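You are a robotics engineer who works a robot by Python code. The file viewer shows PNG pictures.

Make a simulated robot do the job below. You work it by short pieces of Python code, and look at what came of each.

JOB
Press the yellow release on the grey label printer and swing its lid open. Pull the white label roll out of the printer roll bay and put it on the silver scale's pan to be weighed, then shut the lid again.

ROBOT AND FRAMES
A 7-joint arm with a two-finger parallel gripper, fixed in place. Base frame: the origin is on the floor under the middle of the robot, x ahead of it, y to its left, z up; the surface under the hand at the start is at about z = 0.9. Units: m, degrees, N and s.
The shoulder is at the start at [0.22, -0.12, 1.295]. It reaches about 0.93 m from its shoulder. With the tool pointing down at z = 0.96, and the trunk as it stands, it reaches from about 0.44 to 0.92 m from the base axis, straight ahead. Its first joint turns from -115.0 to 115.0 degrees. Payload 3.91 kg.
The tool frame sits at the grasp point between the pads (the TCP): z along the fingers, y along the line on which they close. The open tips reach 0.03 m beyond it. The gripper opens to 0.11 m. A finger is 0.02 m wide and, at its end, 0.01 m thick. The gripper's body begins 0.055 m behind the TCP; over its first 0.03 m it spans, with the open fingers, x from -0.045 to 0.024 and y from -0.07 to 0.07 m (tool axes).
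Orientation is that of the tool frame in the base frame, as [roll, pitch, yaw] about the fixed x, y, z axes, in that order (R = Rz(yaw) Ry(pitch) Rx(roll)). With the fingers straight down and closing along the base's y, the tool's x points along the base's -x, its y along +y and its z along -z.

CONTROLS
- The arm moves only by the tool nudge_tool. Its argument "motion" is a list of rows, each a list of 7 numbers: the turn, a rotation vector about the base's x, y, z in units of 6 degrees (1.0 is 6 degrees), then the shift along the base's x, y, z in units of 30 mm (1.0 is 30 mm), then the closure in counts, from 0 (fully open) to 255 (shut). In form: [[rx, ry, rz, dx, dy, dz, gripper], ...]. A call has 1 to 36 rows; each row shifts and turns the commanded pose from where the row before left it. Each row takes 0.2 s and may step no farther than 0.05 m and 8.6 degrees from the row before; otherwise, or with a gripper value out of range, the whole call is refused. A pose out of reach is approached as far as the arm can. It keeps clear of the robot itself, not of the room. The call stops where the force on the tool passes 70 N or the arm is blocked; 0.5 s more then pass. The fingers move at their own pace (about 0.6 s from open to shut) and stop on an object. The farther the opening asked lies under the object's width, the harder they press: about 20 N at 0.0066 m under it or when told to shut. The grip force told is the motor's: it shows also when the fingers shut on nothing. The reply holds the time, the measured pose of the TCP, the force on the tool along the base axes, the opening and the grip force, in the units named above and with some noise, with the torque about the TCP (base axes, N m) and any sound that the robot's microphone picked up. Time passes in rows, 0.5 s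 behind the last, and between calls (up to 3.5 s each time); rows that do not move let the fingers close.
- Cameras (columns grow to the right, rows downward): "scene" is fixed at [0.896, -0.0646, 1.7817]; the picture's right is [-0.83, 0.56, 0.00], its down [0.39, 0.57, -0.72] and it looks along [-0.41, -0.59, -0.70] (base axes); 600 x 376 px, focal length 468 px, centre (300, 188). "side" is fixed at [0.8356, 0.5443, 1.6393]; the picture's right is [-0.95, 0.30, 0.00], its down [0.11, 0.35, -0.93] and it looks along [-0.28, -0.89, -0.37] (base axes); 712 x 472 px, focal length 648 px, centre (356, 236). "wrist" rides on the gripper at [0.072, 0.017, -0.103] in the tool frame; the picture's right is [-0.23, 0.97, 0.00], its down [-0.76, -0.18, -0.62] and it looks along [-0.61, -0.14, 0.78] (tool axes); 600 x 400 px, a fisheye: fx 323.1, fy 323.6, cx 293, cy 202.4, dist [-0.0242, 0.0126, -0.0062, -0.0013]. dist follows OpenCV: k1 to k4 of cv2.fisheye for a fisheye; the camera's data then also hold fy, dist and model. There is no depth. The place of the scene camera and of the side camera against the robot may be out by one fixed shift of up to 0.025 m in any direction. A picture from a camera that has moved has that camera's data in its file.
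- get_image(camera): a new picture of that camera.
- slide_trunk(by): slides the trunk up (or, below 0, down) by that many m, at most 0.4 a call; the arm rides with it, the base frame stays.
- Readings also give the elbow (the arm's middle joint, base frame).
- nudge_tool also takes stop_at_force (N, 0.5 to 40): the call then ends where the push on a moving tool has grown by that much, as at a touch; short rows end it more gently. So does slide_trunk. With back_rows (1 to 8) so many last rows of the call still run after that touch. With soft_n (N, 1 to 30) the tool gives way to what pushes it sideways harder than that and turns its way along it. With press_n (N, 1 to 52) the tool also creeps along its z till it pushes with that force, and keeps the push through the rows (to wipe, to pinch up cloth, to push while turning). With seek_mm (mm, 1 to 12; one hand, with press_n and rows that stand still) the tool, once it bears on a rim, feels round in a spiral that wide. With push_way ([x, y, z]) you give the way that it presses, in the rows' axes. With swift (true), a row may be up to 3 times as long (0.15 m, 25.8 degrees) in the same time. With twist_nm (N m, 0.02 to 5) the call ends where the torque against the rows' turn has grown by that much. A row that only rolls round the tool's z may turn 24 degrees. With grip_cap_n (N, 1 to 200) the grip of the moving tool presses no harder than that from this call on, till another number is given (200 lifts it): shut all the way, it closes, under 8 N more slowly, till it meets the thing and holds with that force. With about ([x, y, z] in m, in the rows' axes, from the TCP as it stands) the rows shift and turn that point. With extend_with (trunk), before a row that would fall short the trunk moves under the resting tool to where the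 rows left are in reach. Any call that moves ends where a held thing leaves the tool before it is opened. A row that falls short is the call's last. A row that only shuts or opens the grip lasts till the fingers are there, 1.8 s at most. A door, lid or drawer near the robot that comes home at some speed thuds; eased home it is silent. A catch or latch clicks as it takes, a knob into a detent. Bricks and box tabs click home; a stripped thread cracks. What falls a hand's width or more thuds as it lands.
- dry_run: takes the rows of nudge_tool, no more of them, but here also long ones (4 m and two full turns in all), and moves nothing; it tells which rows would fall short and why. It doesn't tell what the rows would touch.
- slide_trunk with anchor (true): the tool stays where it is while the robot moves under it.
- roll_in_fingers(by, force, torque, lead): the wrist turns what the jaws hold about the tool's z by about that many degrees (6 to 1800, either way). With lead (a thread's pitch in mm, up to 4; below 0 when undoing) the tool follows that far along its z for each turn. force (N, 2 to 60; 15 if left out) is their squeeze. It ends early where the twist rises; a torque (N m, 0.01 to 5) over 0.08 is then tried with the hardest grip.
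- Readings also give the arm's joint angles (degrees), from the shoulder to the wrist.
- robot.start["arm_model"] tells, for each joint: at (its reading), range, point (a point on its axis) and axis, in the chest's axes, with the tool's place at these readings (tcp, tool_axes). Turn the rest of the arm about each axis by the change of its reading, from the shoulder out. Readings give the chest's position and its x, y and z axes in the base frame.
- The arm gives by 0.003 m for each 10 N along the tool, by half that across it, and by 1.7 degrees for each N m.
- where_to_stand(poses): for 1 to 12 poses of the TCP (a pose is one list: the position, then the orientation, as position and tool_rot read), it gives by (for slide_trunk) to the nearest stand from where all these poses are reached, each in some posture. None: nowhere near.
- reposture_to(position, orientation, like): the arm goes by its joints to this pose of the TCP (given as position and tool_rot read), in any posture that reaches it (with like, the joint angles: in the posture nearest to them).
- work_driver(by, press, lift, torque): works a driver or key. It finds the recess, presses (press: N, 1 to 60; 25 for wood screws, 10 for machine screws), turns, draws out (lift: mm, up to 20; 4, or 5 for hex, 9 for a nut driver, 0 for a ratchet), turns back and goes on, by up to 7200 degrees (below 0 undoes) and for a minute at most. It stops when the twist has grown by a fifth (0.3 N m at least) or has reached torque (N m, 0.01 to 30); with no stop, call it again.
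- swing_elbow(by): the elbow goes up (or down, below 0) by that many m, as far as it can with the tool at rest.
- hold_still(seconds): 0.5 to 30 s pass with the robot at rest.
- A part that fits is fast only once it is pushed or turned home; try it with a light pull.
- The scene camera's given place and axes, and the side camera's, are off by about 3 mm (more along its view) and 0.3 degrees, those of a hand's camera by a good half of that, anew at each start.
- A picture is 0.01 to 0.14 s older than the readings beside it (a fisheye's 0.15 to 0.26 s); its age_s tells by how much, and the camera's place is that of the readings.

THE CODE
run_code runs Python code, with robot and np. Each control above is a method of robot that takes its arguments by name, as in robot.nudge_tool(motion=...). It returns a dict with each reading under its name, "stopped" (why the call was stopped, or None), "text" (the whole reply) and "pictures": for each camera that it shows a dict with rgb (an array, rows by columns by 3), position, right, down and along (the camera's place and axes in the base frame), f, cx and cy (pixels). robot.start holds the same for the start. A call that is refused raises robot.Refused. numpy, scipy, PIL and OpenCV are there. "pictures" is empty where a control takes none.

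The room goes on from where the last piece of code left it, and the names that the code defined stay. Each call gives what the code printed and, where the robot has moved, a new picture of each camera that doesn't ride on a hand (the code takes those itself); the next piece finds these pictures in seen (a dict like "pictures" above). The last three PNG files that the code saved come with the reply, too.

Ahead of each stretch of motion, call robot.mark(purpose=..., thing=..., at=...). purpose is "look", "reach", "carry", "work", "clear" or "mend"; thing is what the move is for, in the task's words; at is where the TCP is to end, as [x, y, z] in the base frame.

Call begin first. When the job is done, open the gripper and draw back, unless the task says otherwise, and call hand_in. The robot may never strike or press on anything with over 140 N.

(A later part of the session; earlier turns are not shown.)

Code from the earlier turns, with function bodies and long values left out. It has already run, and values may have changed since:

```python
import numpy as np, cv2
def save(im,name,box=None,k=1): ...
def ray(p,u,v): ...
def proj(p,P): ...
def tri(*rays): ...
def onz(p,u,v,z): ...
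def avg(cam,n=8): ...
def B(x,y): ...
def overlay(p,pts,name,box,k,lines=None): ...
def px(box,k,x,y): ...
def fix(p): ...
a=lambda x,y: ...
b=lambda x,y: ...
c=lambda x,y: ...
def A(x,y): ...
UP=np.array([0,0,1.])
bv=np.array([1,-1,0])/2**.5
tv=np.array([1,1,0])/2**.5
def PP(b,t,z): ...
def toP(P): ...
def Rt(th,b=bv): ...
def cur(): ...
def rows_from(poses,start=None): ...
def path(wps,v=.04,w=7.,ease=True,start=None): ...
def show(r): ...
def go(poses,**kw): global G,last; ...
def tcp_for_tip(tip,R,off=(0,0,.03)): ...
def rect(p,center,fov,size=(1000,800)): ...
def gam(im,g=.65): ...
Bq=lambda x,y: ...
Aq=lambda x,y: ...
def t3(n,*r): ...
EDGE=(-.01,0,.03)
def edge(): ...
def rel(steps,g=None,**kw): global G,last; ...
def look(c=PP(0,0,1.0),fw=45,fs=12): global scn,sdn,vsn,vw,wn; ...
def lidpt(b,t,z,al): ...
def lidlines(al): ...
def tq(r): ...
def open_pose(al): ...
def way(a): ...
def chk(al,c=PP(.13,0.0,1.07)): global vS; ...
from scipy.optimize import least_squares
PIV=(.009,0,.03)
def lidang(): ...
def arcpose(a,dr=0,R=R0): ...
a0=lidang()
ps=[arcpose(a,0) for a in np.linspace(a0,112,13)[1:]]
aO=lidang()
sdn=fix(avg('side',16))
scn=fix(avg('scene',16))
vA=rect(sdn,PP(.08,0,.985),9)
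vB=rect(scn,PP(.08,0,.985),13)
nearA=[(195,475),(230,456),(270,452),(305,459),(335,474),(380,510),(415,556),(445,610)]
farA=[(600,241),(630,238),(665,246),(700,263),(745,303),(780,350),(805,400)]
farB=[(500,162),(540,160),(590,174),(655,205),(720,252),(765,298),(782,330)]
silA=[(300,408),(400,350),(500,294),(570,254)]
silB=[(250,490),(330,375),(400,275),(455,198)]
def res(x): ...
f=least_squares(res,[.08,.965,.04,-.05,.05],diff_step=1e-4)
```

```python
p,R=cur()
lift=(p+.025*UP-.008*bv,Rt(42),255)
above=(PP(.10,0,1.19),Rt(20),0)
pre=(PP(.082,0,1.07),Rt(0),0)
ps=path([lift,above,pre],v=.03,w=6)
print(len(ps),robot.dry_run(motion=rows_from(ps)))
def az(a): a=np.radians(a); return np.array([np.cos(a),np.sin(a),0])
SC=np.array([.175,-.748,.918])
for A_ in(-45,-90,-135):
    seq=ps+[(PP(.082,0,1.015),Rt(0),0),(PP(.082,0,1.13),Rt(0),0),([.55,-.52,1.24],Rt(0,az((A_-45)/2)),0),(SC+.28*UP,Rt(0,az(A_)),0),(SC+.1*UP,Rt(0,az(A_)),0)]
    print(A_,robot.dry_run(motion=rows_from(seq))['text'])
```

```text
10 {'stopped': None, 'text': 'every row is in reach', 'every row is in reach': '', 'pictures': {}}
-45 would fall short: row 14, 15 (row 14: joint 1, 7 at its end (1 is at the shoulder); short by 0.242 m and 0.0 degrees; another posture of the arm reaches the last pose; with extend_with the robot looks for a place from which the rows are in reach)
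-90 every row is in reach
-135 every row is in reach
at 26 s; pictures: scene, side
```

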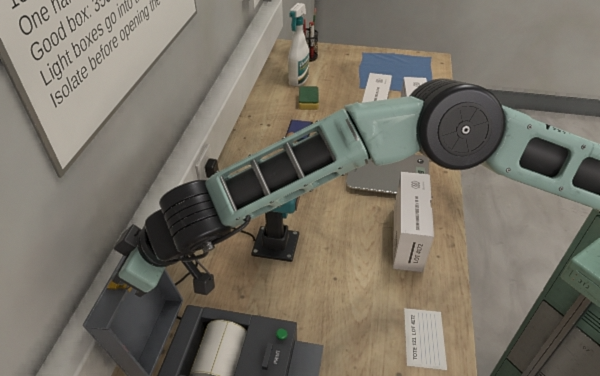

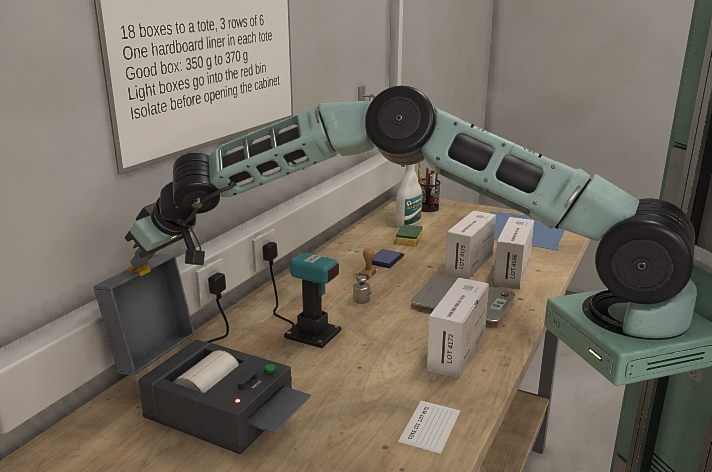

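```python
p,R=cur()
lift=(p+.026*UP-.006*bv,Rt(42),255)
pre=(PP(.082,0.001,1.06),Rt(0),0)
ps=path([lift,(PP(.145,0,1.215),Rt(31),255),(PP(.09,0,1.155),Rt(10),60),pre],v=.028,w=6)
for q,S,g in ps: print(toP(q+S.apply(PIV)),toP(q+S.apply(EDGE)),g)
d=robot.dry_run(motion=rows_from(ps))['text'];print(d);assert d.startswith('every')
robot.mark(purpose='reach',thing='white label roll',at=[float(x) for x in pre[0]])
r=go(ps)
look(PP(.08,0,.985),70,14);save(wn['rgb'],'c.png',None,2)
```

```text
[ 0.2137 -0.0004  1.1697] [ 0.2279 -0.0004  1.1824] 255.0
[ 0.205  -0.0003  1.1822] [ 0.2194 -0.0003  1.1945] 255.0
[ 0.1748 -0.0001  1.1845] [ 0.1904 -0.0001  1.1954] 255.0
[0.1472 0.     1.184 ] [0.1637 0.     1.1934] 242.14041953715133
[ 0.1256 -0.0001  1.1742] [ 0.1429 -0.0001  1.182 ] 191.2019907481332
[ 0.1062 -0.0002  1.1564] [ 0.1242 -0.0002  1.1625] 140.2635619591151
[ 0.0916 -0.0002  1.1355] [ 0.1101 -0.0002  1.1398] 89.32513317009696
[0.0842 0.0002 1.1154] [0.103  0.0002 1.1183] 53.1643193244745
[0.0796 0.0005 1.0928] [0.0985 0.0005 1.0948] 37.05391952917918
[0.076  0.0008 1.0671] [0.095  0.0008 1.0683] 20.943519733883882
[0.0738 0.001  1.0433] [0.0928 0.001  1.0437] 7.249679907882864
[0.073 0.001 1.03 ] [0.092 0.001 1.03 ] 0.0
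every row is in reach
time_s: 29.0
position: [0.8022, -0.4939, 1.0594]
tool_rot: [179.9, -0.1, 135.5]
ft_force: [0.0, 0.7, 0.0]
moment: [0.0, 0.01, -0.03]
width: 0.1101
finger_force: 0.1
joint angles: [46.9, 75.5, 40.9, 46.9, 137.2, -68.6, -151.5]
elbow: [0.4954, -0.3785, 1.3618]
joints allow a turn about the tool's z of: [330.0, -20.0]
trunk travel left (down, up): [-0.87, 0.12]
chest position: [0.2214, 0.0, 1.2945]
chest axes: [[1.0, 0.0, -0.0011], [0.0, 1.0, 0.0011], [0.0011, -0.0011, 1.0]]
P-frame tcp [ 0.0803 -0.0001  1.0594] tip [ 0.0803 -0.0001  1.0294] F(b,t,z) [-0.495  0.495  0.   ]
at 29 s; pictures: scene, side, a.png, b.png, c.png
```

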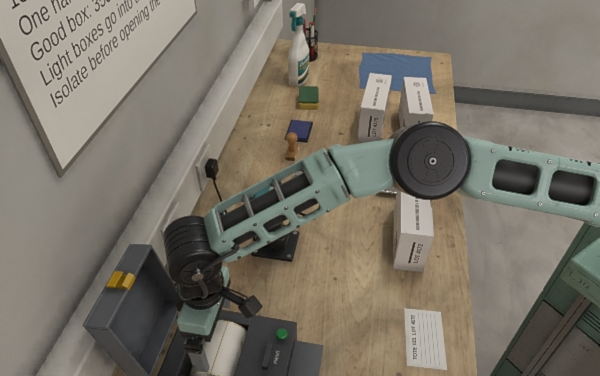

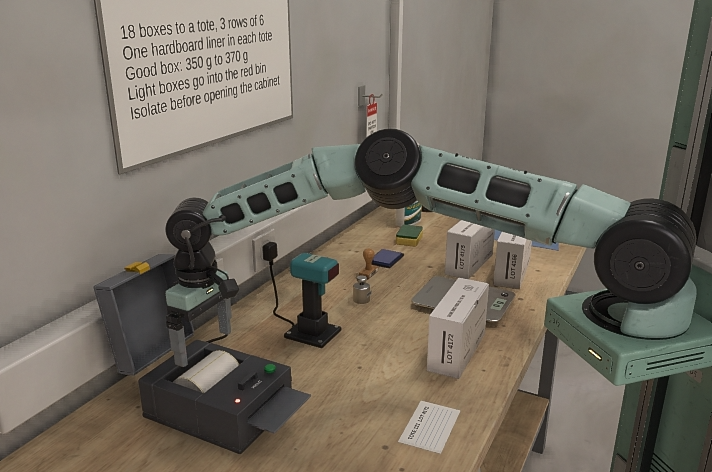

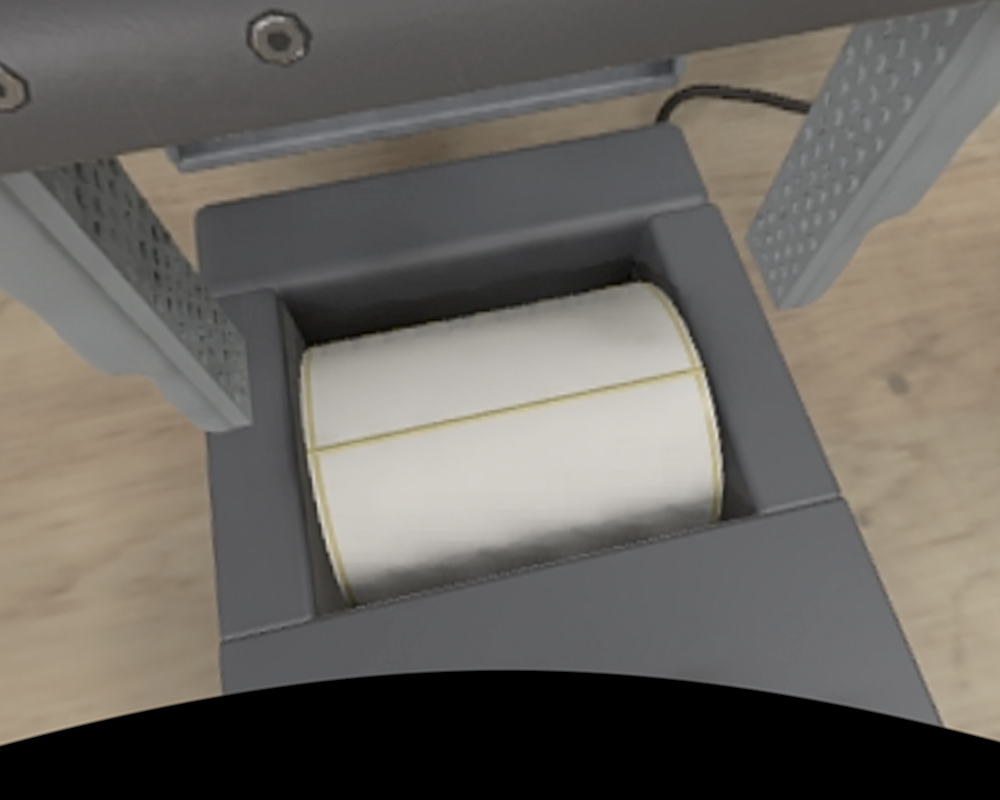

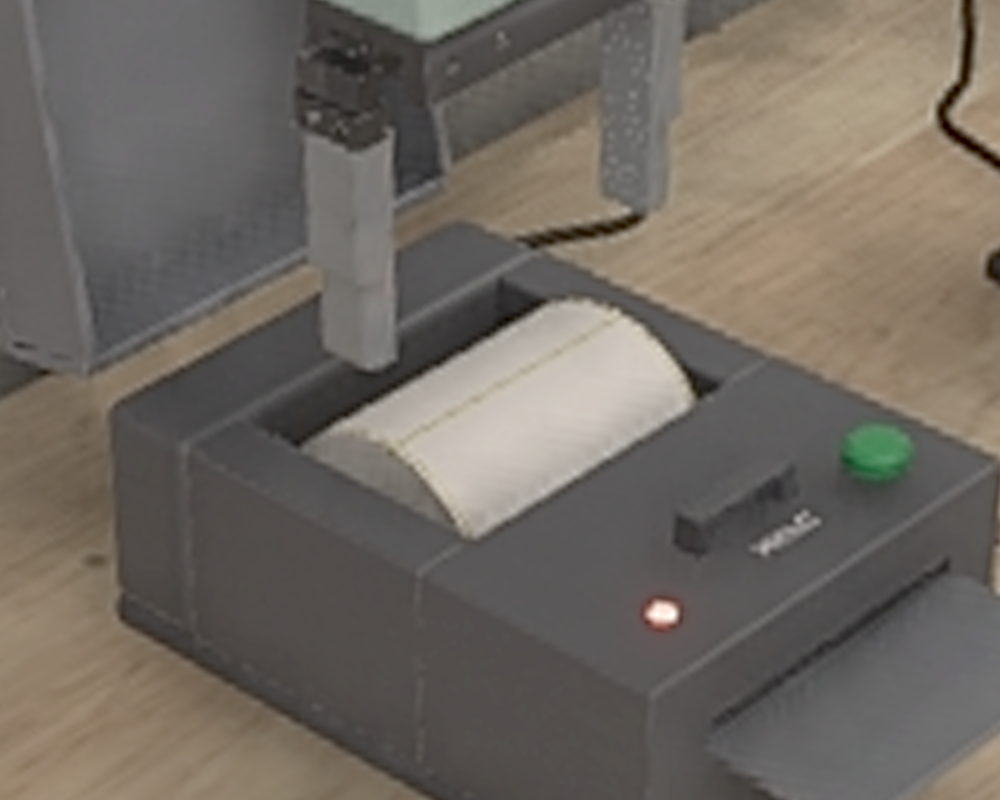

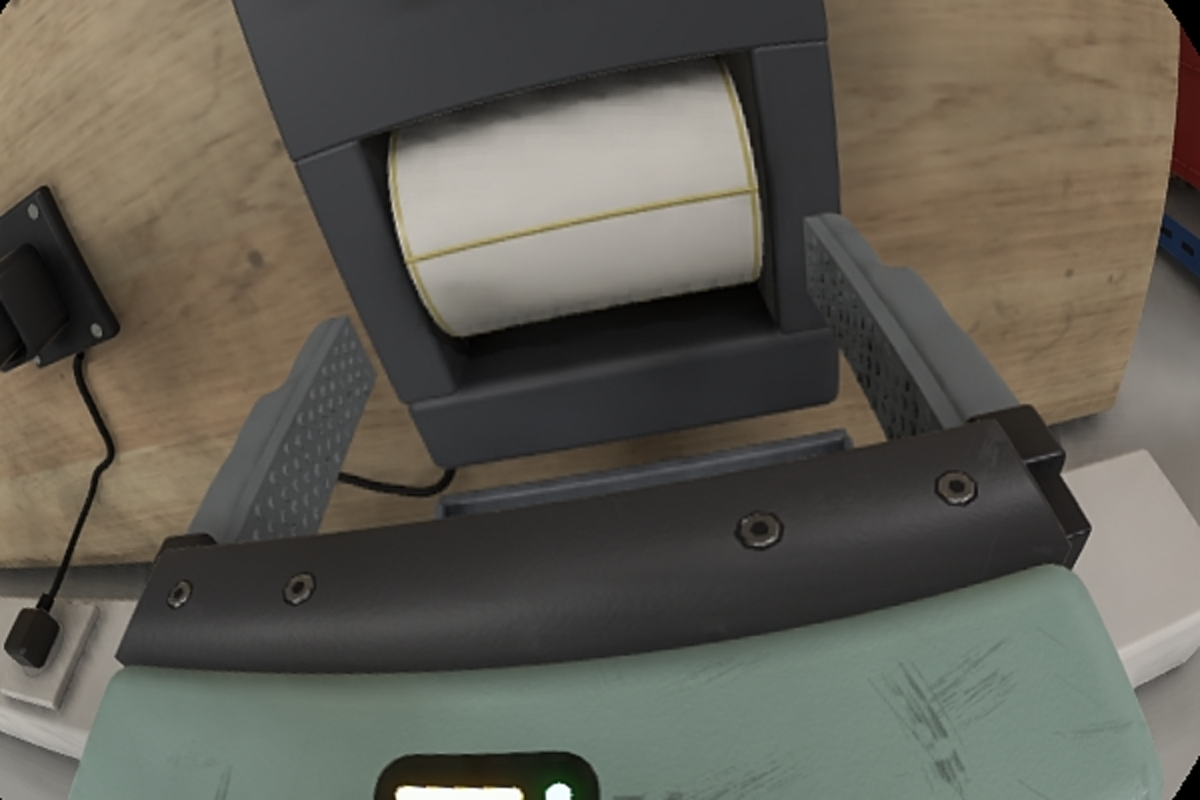

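```python
t3('bay BF',ray(vA,500,205),ray(vB,432,100),ray(vw,650,220))
t3('bay FF',ray(vA,845,378),ray(vB,812,295),ray(vw,757,514))
t3('bay BN',ray(vA,112,432),ray(vw,277,293))
t3('bay FN',ray(vA,452,620),ray(vw,314,618))
t3('seam FF',ray(vA,915,337),ray(vB,862,220),ray(vw,843,497))
t3('seam FN',ray(vA,372,672),ray(vw,221,641))
t3('line far',ray(vA,697,262),ray(vB,655,205),ray(vw,704,368))
t3('line near',ray(vA,335,473),ray(vB,392,588),ray(vw,307,452))
p,R=cur()
for q in [(252,424),(245,338),(781,308),(748,237)]: print('finger',toP(onz(vw,*q,p[2]-.03)))
t3('tipN',ray(vw,252,424),ray(vsn,399,360));t3('tipF',ray(vw,781,308),ray(vsn,646,215))
nearW=[(303,360),(301,400),(307,452),(315,510),(328,560),(344,603)]
farW=[(668,297),(688,330),(704,368),(717,420),(724,470),(721,515)]
silW=[(350,337),(450,318),(550,299),(620,285)]
def res(x):
    b,z,rr,t0,t1=x;out=[]
    for v,pts,t in [(vA,nearA,t1),(vA,farA,t0),(vB,farB,t0),(vw,nearW,t1),(vw,farW,t0)]:
        th=np.linspace(0,np.pi*1.2,720);C=np.array([proj(v,PP(b+rr*np.cos(a),t,z+rr*np.sin(a))) for a in th])
        for q in pts:
            i=min(718,max(1,np.argmin(np.linalg.norm(C-q,axis=1))));T=C[i+1]-C[i-1];T/=np.linalg.norm(T);d=q-C[i];out.append((T[0]*d[1]-T[1]*d[0])*(3 if v is vw else 1))
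    for v,pts in[(vA,silA),(vB,silB),(vw,silW)]:
        for q in pts:
            o,d=ray(v,*q);n=np.cross(d,tv);n/=np.linalg.norm(n);out.append((abs((PP(b,0,z)-o)@n)-rr)*5000*(2 if v is vw else 1))
    return np.array(out)
f=least_squares(res,[.08,.955,.04,-.05,.05],diff_step=1e-4);print(f.x,f.fun.round(1))
```

```text
bay BF [ 0.1311 -0.0576  0.982 ] [0.0015, 0.0007, 0.0018]
bay FF [ 0.0371 -0.0555  0.9831] [0.0024, 0.0004, 0.0024]
bay BN [0.129  0.0557 0.9826] [0.0003, 0.0003]
bay FN [0.0368 0.0576 0.9823] [0.0018, 0.0018]
seam FF [ 0.0368 -0.0773  0.9832] [0.0031, 0.0005, 0.0035]
seam FN [0.0362 0.0798 0.9823] [0.0015, 0.0015]
line far [ 0.0733 -0.0514  0.9956] [0.0012, 0.0002, 0.0012]
line near [0.0739 0.0513 0.9947] [0.0009, 0.0007, 0.001]
finger [0.0677 0.0535 1.0294]
finger [0.0875 0.0532 1.0294]
finger [ 0.0691 -0.0591  1.0294]
finger [ 0.0879 -0.0587  1.0294]
tipN [0.0687 0.0541 1.0282] [0.0004, 0.0004]
tipF [ 0.0718 -0.0592  1.0269] [0.002, 0.002]
[ 0.0785  0.9522  0.042  -0.0528  0.0511] [-1.7  0.2 -1.  -3.2 -3.2 -2.1  2.3  5.7 -4.8 -4.3 -2.   0.   5.7 10.4
 14.4 -0.8 -0.5  1.9  2.7  3.1  2.4  5.7 -9.8 -4.3 -4.   5.3  5.8  5.6
  3.3  1.  -3.1 -3.1 -6.5 -6.   4.7  5.7  5.   5.2  3.9  4.9  5.4  4.9
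 -1.  -3.9 -6.9 -6.9]
at 29 s; pictures: none, as the robot has not moved
```

```python
tgt=PP(.0805,.0015,1.0125)
robot.mark(purpose='reach',thing='white label roll',at=[float(x) for x in tgt])
ps=[(PP(.0805,.0015,z),Rt(0),0) for z in (1.048,1.036,1.028,1.023,1.019,1.0165,1.0145,1.0125)]
r=go(ps,stop_at_force=4)
look(PP(.08,0,.985),70,10)
```

```text
time_s: 32.0
position: [0.8037, -0.4935, 1.015]
tool_rot: [180.0, -0.1, 134.9]
ft_force: [-0.3, -0.2, -0.1]
moment: [0.03, 0.02, -0.03]
width: 0.1101
finger_force: 0.0
joint angles: [46.0, 80.1, 40.6, 44.4, 135.6, -66.4, -151.2]
elbow: [0.4993, -0.3763, 1.3297]
joints allow a turn about the tool's z of: [330.0, -20.0]
trunk travel left (down, up): [-0.87, 0.12]
chest position: [0.2214, 0.0, 1.2944]
chest axes: [[1.0, 0.0, -0.0012], [0.0, 1.0, 0.0011], [0.0012, -0.0011, 1.0]]
stopped in row 8: the force on the tool changed by as much as was asked; the commanded pose now lies on the row's line, as far along as the tool got
P-frame tcp [0.0811 0.0012 1.015 ] tip [0.0811 0.0012 0.985 ] F(b,t,z) [-0.0707 -0.3536 -0.1   ]
at 32 s; pictures: scene, side, a.png, b.png
```

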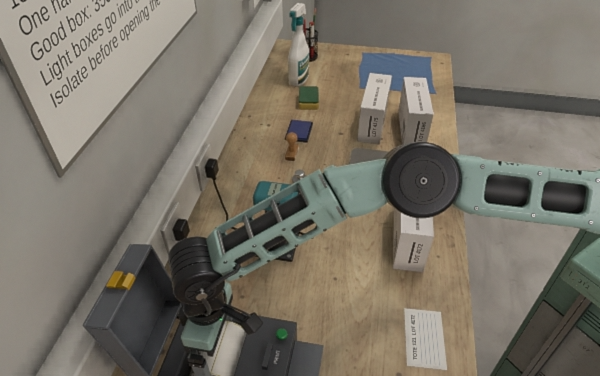

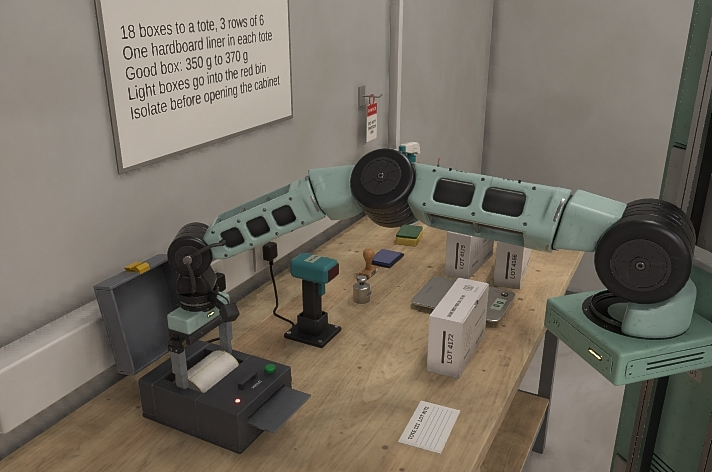

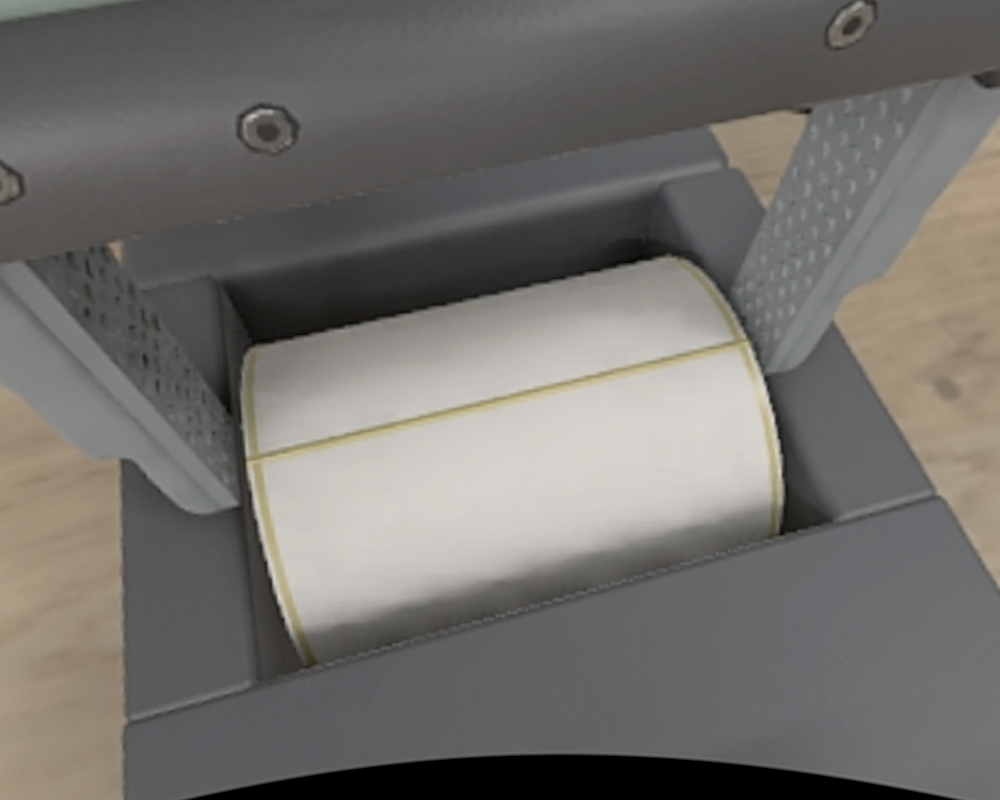

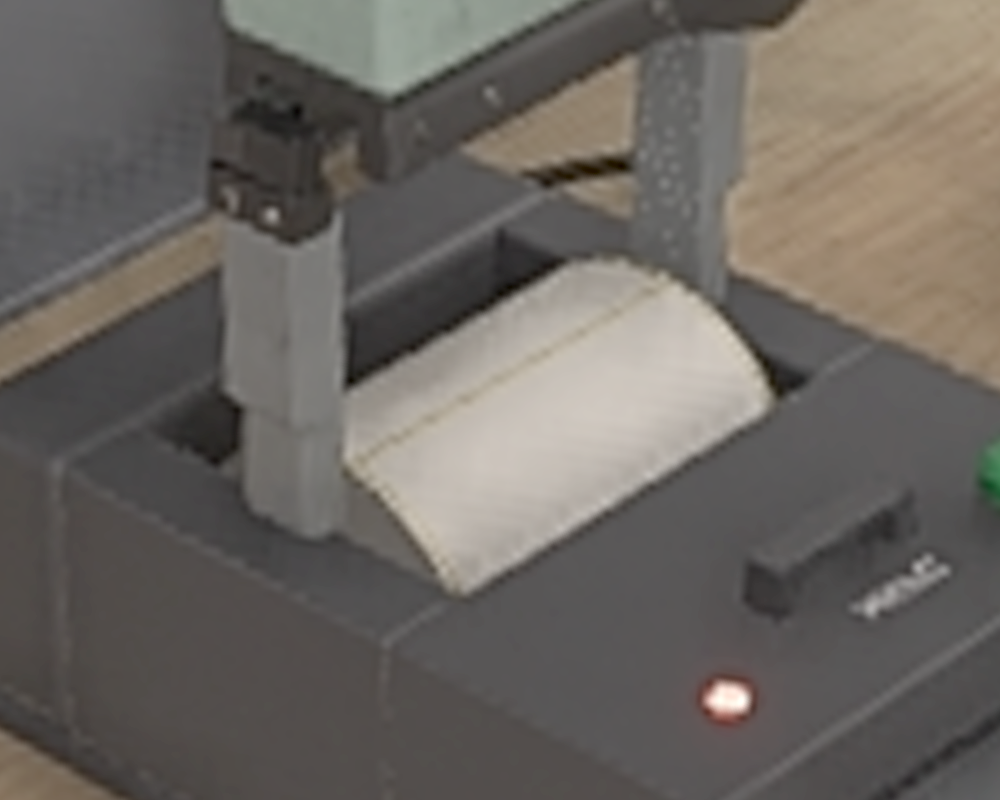

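```python
robot.mark(purpose='work',thing='pull the white label roll out of the bay',at=[float(x) for x in cur()[0]+.03*UP])
r=rel([(0,0,0)],g=255)
wg=avg('wrist',4);Zg=cur()[0][2]
if r['width']>.09:
    r=rel([(0,0,.002),(0,0,.004)]+[(0,0,.005)]*5+[(0,0,0)]*3,stop_at_force=18)
look(PP(.08,0,1.0),70,10)
```

```text
time_s: 33.1
position: [0.8039, -0.493, 1.015]
tool_rot: [179.9, 0.2, 134.8]
ft_force: [1.0, -0.4, 1.3]
mean force: [0.05, 0.29, 0.93]
moment: [0.0, -0.04, 0.01]
width: 0.102
finger_force: 20.2
joint angles: [46.2, 79.8, 40.7, 45.1, 135.4, -65.8, -150.8]
elbow: [0.5003, -0.3795, 1.3353]
joints allow a turn about the tool's z of: [330.0, -20.0]
trunk travel left (down, up): [-0.87, 0.12]
chest position: [0.2214, 0.0001, 1.2945]
chest axes: [[1.0, 0.0, -0.0011], [0.0, 1.0, 0.0011], [0.0011, -0.0011, 1.0]]
P-frame tcp [0.0809 0.0017 1.015 ] tip [0.081  0.0017 0.985 ] F(b,t,z) [0.9899 0.4243 1.3   ]
time_s: 35.3
position: [0.8045, -0.4935, 1.0455]
tool_rot: [179.9, 0.2, 134.8]
ft_force: [-0.2, 0.0, -4.2]
mean force: [-0.08, 0.12, -4.18]
moment: [0.03, 0.04, 0.0]
width: 0.102
finger_force: 19.7
joint angles: [46.9, 76.9, 41.8, 46.6, 135.6, -67.9, -150.4]
elbow: [0.4981, -0.3776, 1.3541]
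joints allow a turn about the tool's z of: [330.0, -20.0]
trunk travel left (down, up): [-0.87, 0.12]
chest position: [0.2216, -0.0001, 1.2944]
chest axes: [[1.0, 0.0, -0.0013], [0.0, 1.0, 0.0013], [0.0013, -0.0013, 1.0]]
P-frame tcp [0.0817 0.0018 1.0455] tip [0.0818 0.0018 1.0155] F(b,t,z) [-0.1414 -0.1414 -4.2   ]
at 35 s; pictures: scene, side, a.png, b.png
```

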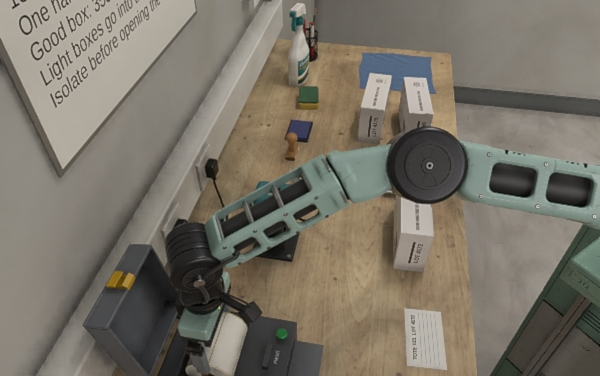

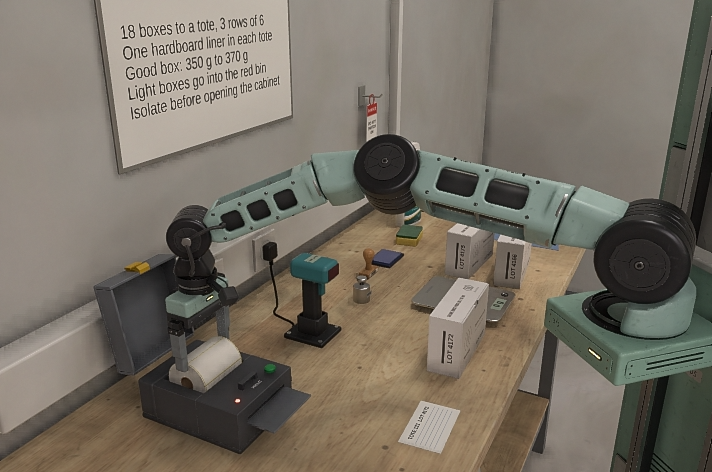

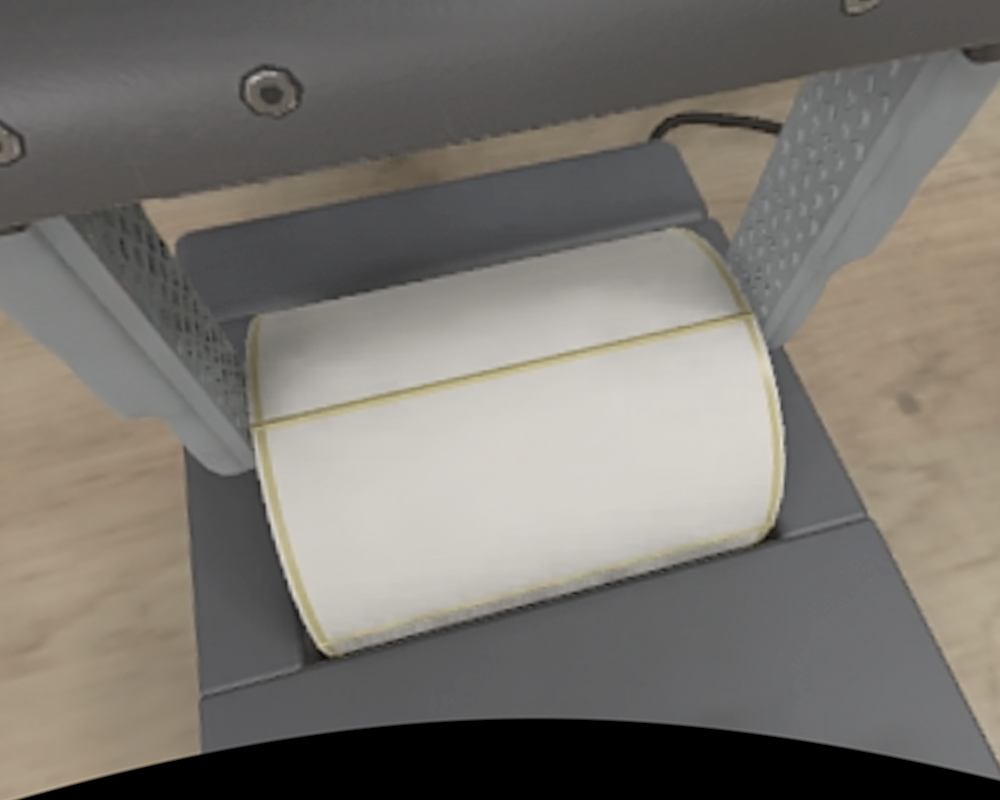

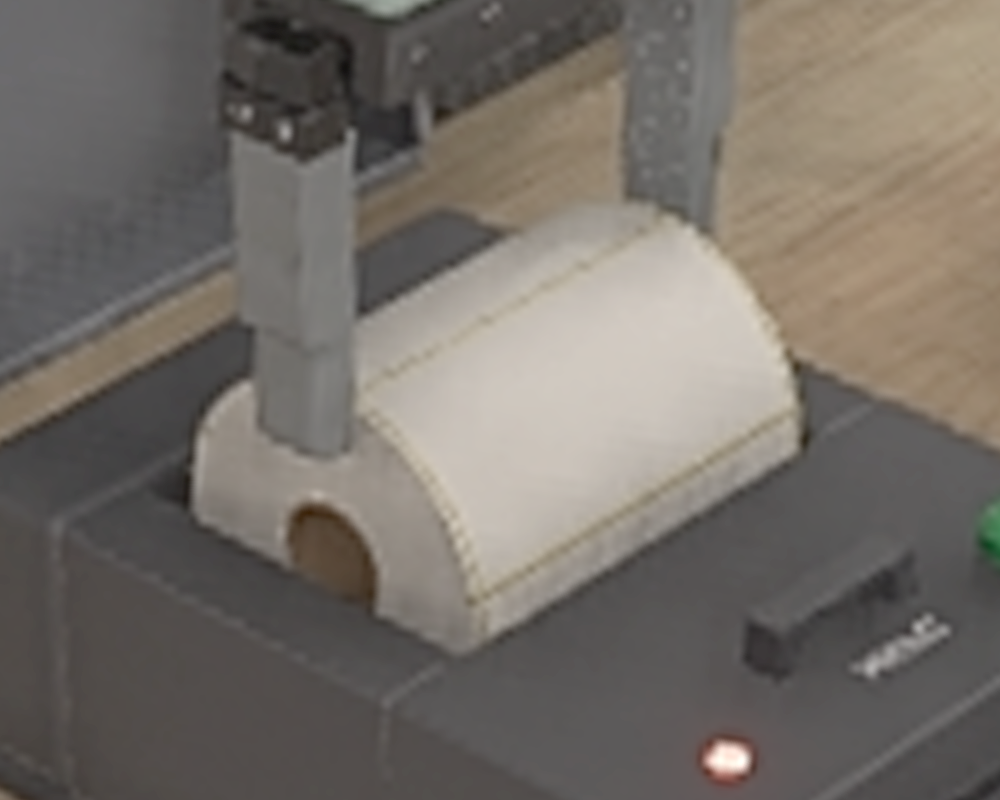

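```python
p,R=cur();SC=np.array([.172,-.746,.915]);RS=Rt(0,az(-110))
up=[(p+dz*UP,R,255) for dz in(.008,.02,.034,.05,.068)]
ps2=path([(p+.115*UP-.02*bv,Rt(0,az(-47)),255),([.66,-.49,1.215],Rt(0,az(-58)),255),([.44,-.60,1.22],Rt(0,az(-80)),255),([.235,-.722,1.18],Rt(0,az(-104)),255),([SC[0]+.004,SC[1]+.002,1.10],RS,255),([SC[0],SC[1],1.045],RS,255)],v=.032,w=6,start=(up[-1][0],R))
ps=up+ps2
d=robot.dry_run(motion=rows_from(ps))['text'];print(len(ps),d);assert d.startswith('every')
robot.mark(purpose='carry',thing="white label roll to the scale's pan",at=[float(SC[0]),float(SC[1]),1.02])
r=go(ps)
look(SC+.04*UP,80,14);v=rect(scn,SC+.04*UP,18);save(gam(v['rgb']),'c.png');save(wn['rgb'],'a.png',None,2)
```

```text
33 every row is in reach
time_s: 42.9
position: [0.1723, -0.7459, 1.0448]
tool_rot: [-179.8, 0.1, 70.1]
ft_force: [-0.2, 0.5, -4.5]
moment: [0.02, 0.01, -0.01]
width: 0.102
finger_force: 19.4
joint angles: [111.3, 64.3, 31.4, 72.6, 143.6, -52.7, -142.8]
elbow: [0.1094, -0.4614, 1.4337]
joints allow a turn about the tool's z of: [320.0, -30.0]
trunk travel left (down, up): [-0.87, 0.12]
chest position: [0.2194, -0.0013, 1.2952]
chest axes: [[1.0, 0.0, -0.0003], [0.0, 1.0, 0.0016], [0.0003, -0.0016, 1.0]]
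P-frame tcp [-0.1869 -0.6237  1.0448] tip [-0.187  -0.6238  1.0148] F(b,t,z) [-0.495   0.2121 -4.5   ]
at 43 s; pictures: scene, side, b.png, c.png, a.png
```

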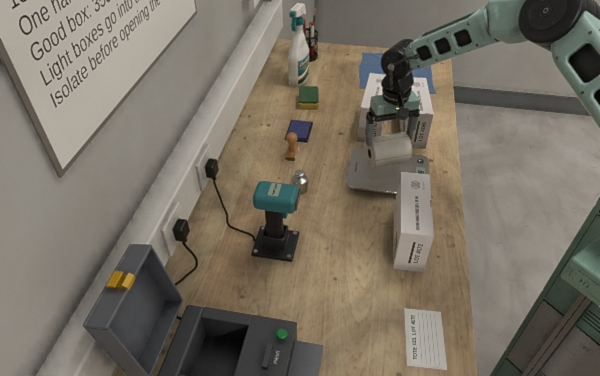

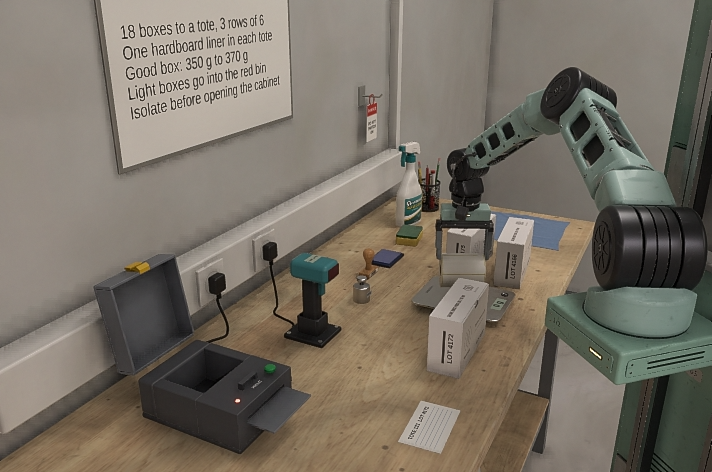

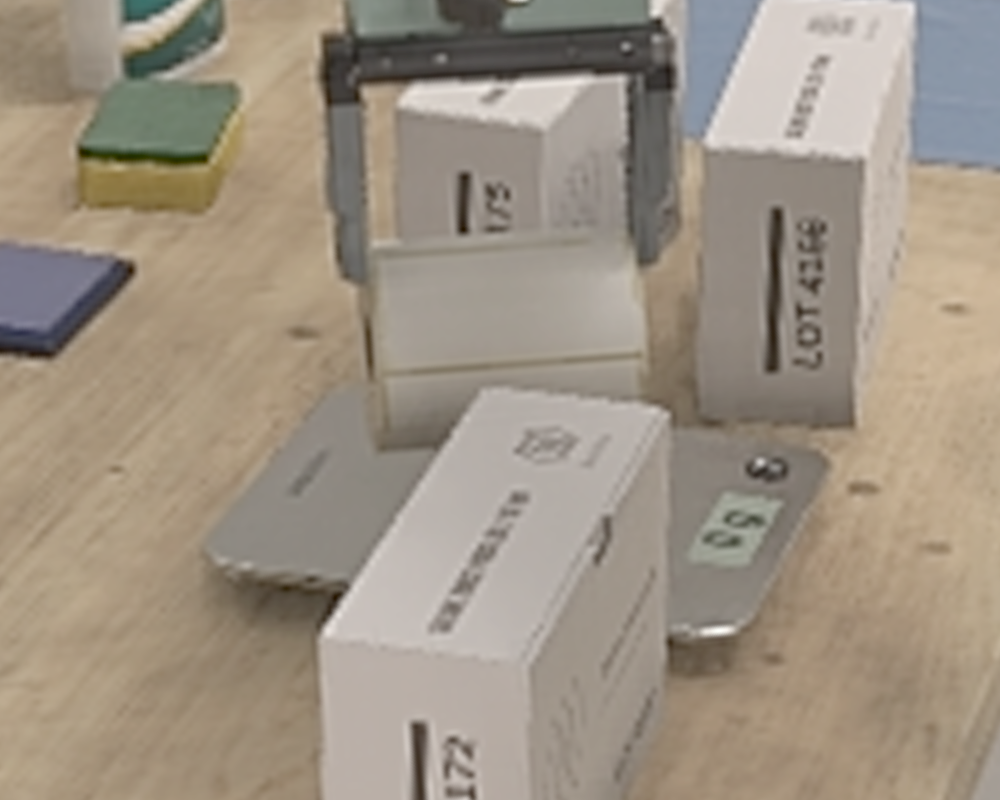

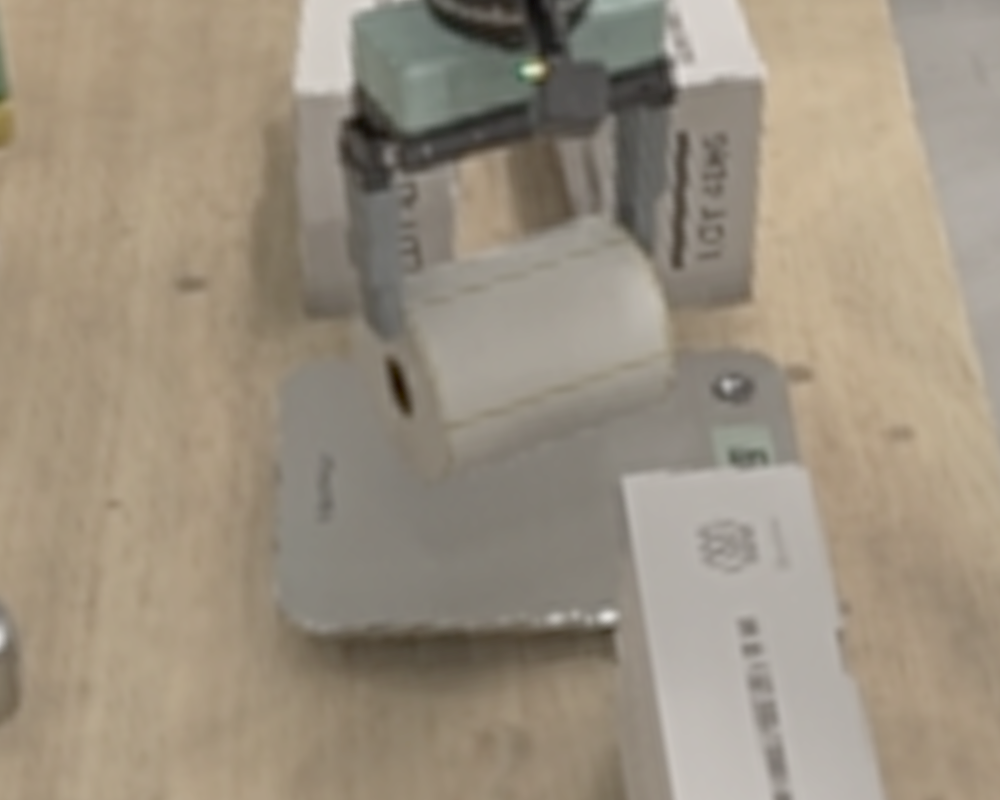

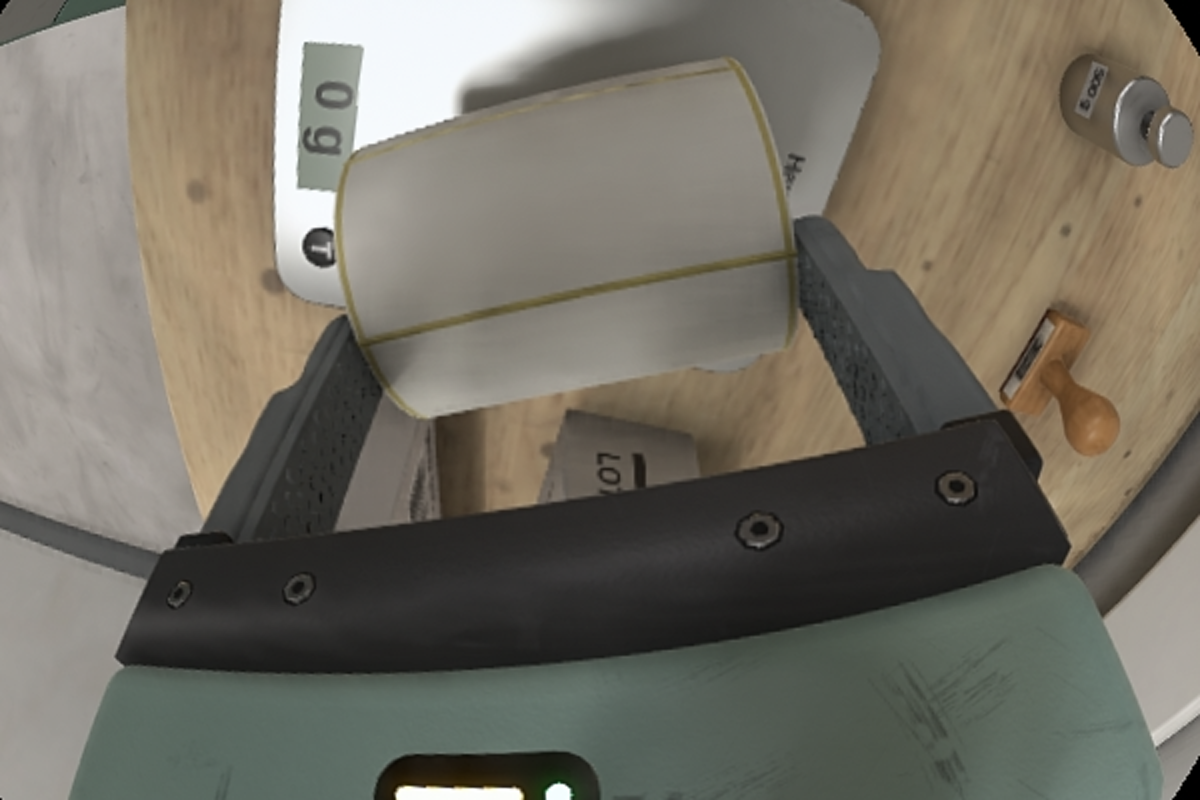

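```python
r=rel([(0,0,-.005)]*3+[(0,0,-.003)]*2+[(0,0,-.0012)]*14,stop_at_force=3.5)
look(SC+.04*UP,80,14);save(wn['rgb'],'a.png',None,2)
```

```text
time_s: 46.0
position: [0.1713, -0.7459, 1.0191]
tool_rot: [179.9, 0.2, 70.2]
ft_force: [-0.7, -0.9, -3.1]
moment: [-0.07, -0.05, 0.02]
width: 0.102
finger_force: 19.4
joint angles: [111.1, 67.0, 31.0, 71.9, 142.3, -50.8, -142.2]
elbow: [0.1104, -0.4684, 1.4156]
joints allow a turn about the tool's z of: [320.0, -30.0]
trunk travel left (down, up): [-0.871, 0.119]
chest position: [0.2193, -0.0012, 1.2952]
chest axes: [[1.0, 0.0, -0.0003], [0.0, 1.0, 0.0016], [0.0003, -0.0016, 1.0]]
stopped in row 13: the force on the tool changed by as much as was asked; the commanded pose now lies on the row's line, as far along as the tool got
P-frame tcp [-0.1876 -0.6244  1.0191] tip [-0.1875 -0.6245  0.9891] F(b,t,z) [ 0.1414 -1.1314 -3.1   ]
at 46 s; pictures: scene, side, b.png, a.png
```

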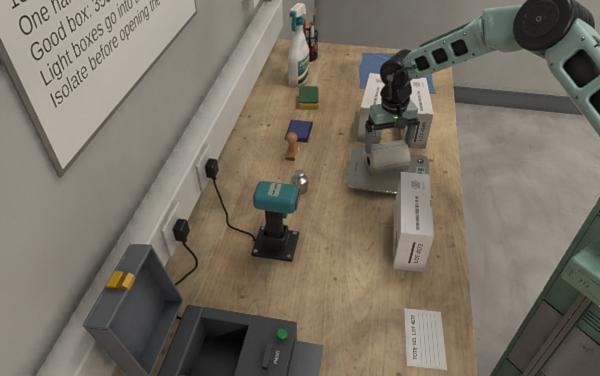

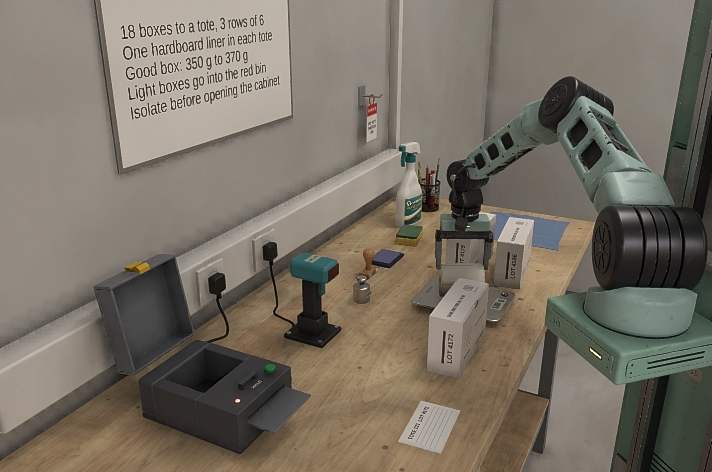

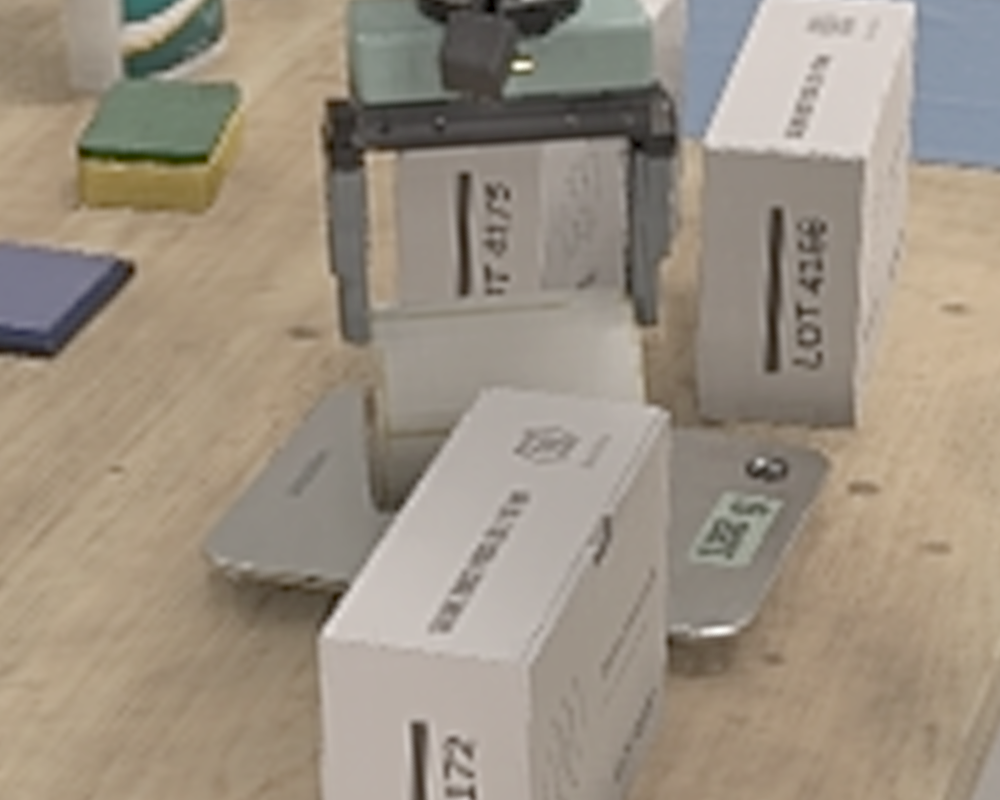

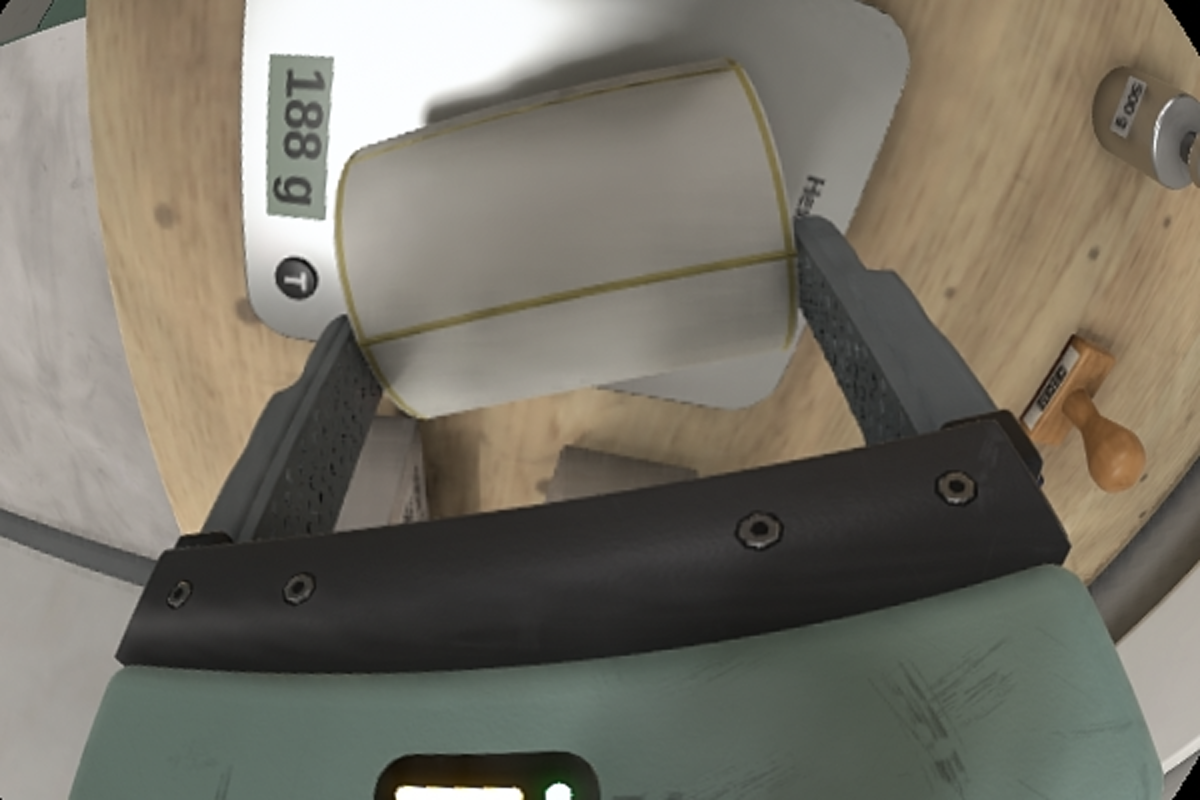

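```python
r=rel([(0,0,-.0006)]+[(0,0,0)]*3)
wa=robot.get_image(camera='wrist')['pictures']['wrist']
robot.mark(purpose='clear',thing='white label roll',at=[float(x) for x in cur()[0]])
r=robot.nudge_tool(motion=[[0,0,0,0,0,0,g] for g in (30,22,14,0)]);last=r;G=0;show(r)
wb=robot.get_image(camera='wrist')['pictures']['wrist']
def seam(w):
    im=w['rgb'].astype(float);y=(im[...,0]+im[...,1])/2-im[...,2];out=[]
    for u in (230,290,350):
        c=y[80:185,u-2:u+3].mean(1);i=np.argmax(c);s_=slice(max(i-3,0),i+4);k=np.clip(c[s_]-np.median(c),0,None);out.append(80+(np.arange(len(c))[s_]*k).sum()/k.sum())
    return np.array(out)
print(seam(wn),seam(wa),seam(wb))
save(wb['rgb'],'a.png',None,2)
```

```text
time_s: 46.8
position: [0.1713, -0.7459, 1.0191]
tool_rot: [179.9, 0.2, 70.2]
ft_force: [0.8, -0.6, -2.8]
mean force: [-0.37, -0.58, -2.76]
moment: [-0.08, -0.06, 0.04]
width: 0.102
finger_force: 20.3
joint angles: [111.1, 67.0, 31.0, 71.9, 142.3, -50.8, -142.2]
elbow: [0.1104, -0.4684, 1.4156]
joints allow a turn about the tool's z of: [320.0, -30.0]
trunk travel left (down, up): [-0.871, 0.119]
chest position: [0.2193, -0.0012, 1.2952]
chest axes: [[1.0, 0.0, -0.0003], [0.0, 1.0, 0.0016], [0.0003, -0.0016, 1.0]]
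P-frame tcp [-0.1876 -0.6244  1.0191] tip [-0.1875 -0.6245  0.9891] F(b,t,z) [ 0.9899  0.1414 -2.8   ]
time_s: 47.8
position: [0.1714, -0.7448, 1.0181]
tool_rot: [179.8, -0.2, 70.3]
ft_force: [-1.0, 0.3, 0.1]
mean force: [-0.17, -0.15, -1.16]
moment: [0.01, -0.02, 0.0]
width: 0.1099
finger_force: 0.1
joint angles: [111.2, 67.3, 31.2, 71.5, 142.5, -51.2, -142.6]
elbow: [0.105, -0.4673, 1.4119]
joints allow a turn about the tool's z of: [320.0, -30.0]
trunk travel left (down, up): [-0.871, 0.119]
chest position: [0.2193, -0.0011, 1.2953]
chest axes: [[1.0, 0.0, -0.0002], [0.0, 1.0, 0.0015], [0.0002, -0.0015, 1.0]]
P-frame tcp [-0.1883 -0.6236  1.0181] tip [-0.1883 -0.6235  0.9881] F(b,t,z) [-0.9192 -0.495   0.1   ]
[159.2207 145.9258 134.0461] [159.2561 145.9173 134.0644] [158.6981 145.2256 133.5897]
at 48 s; pictures: scene, side, a.png
```

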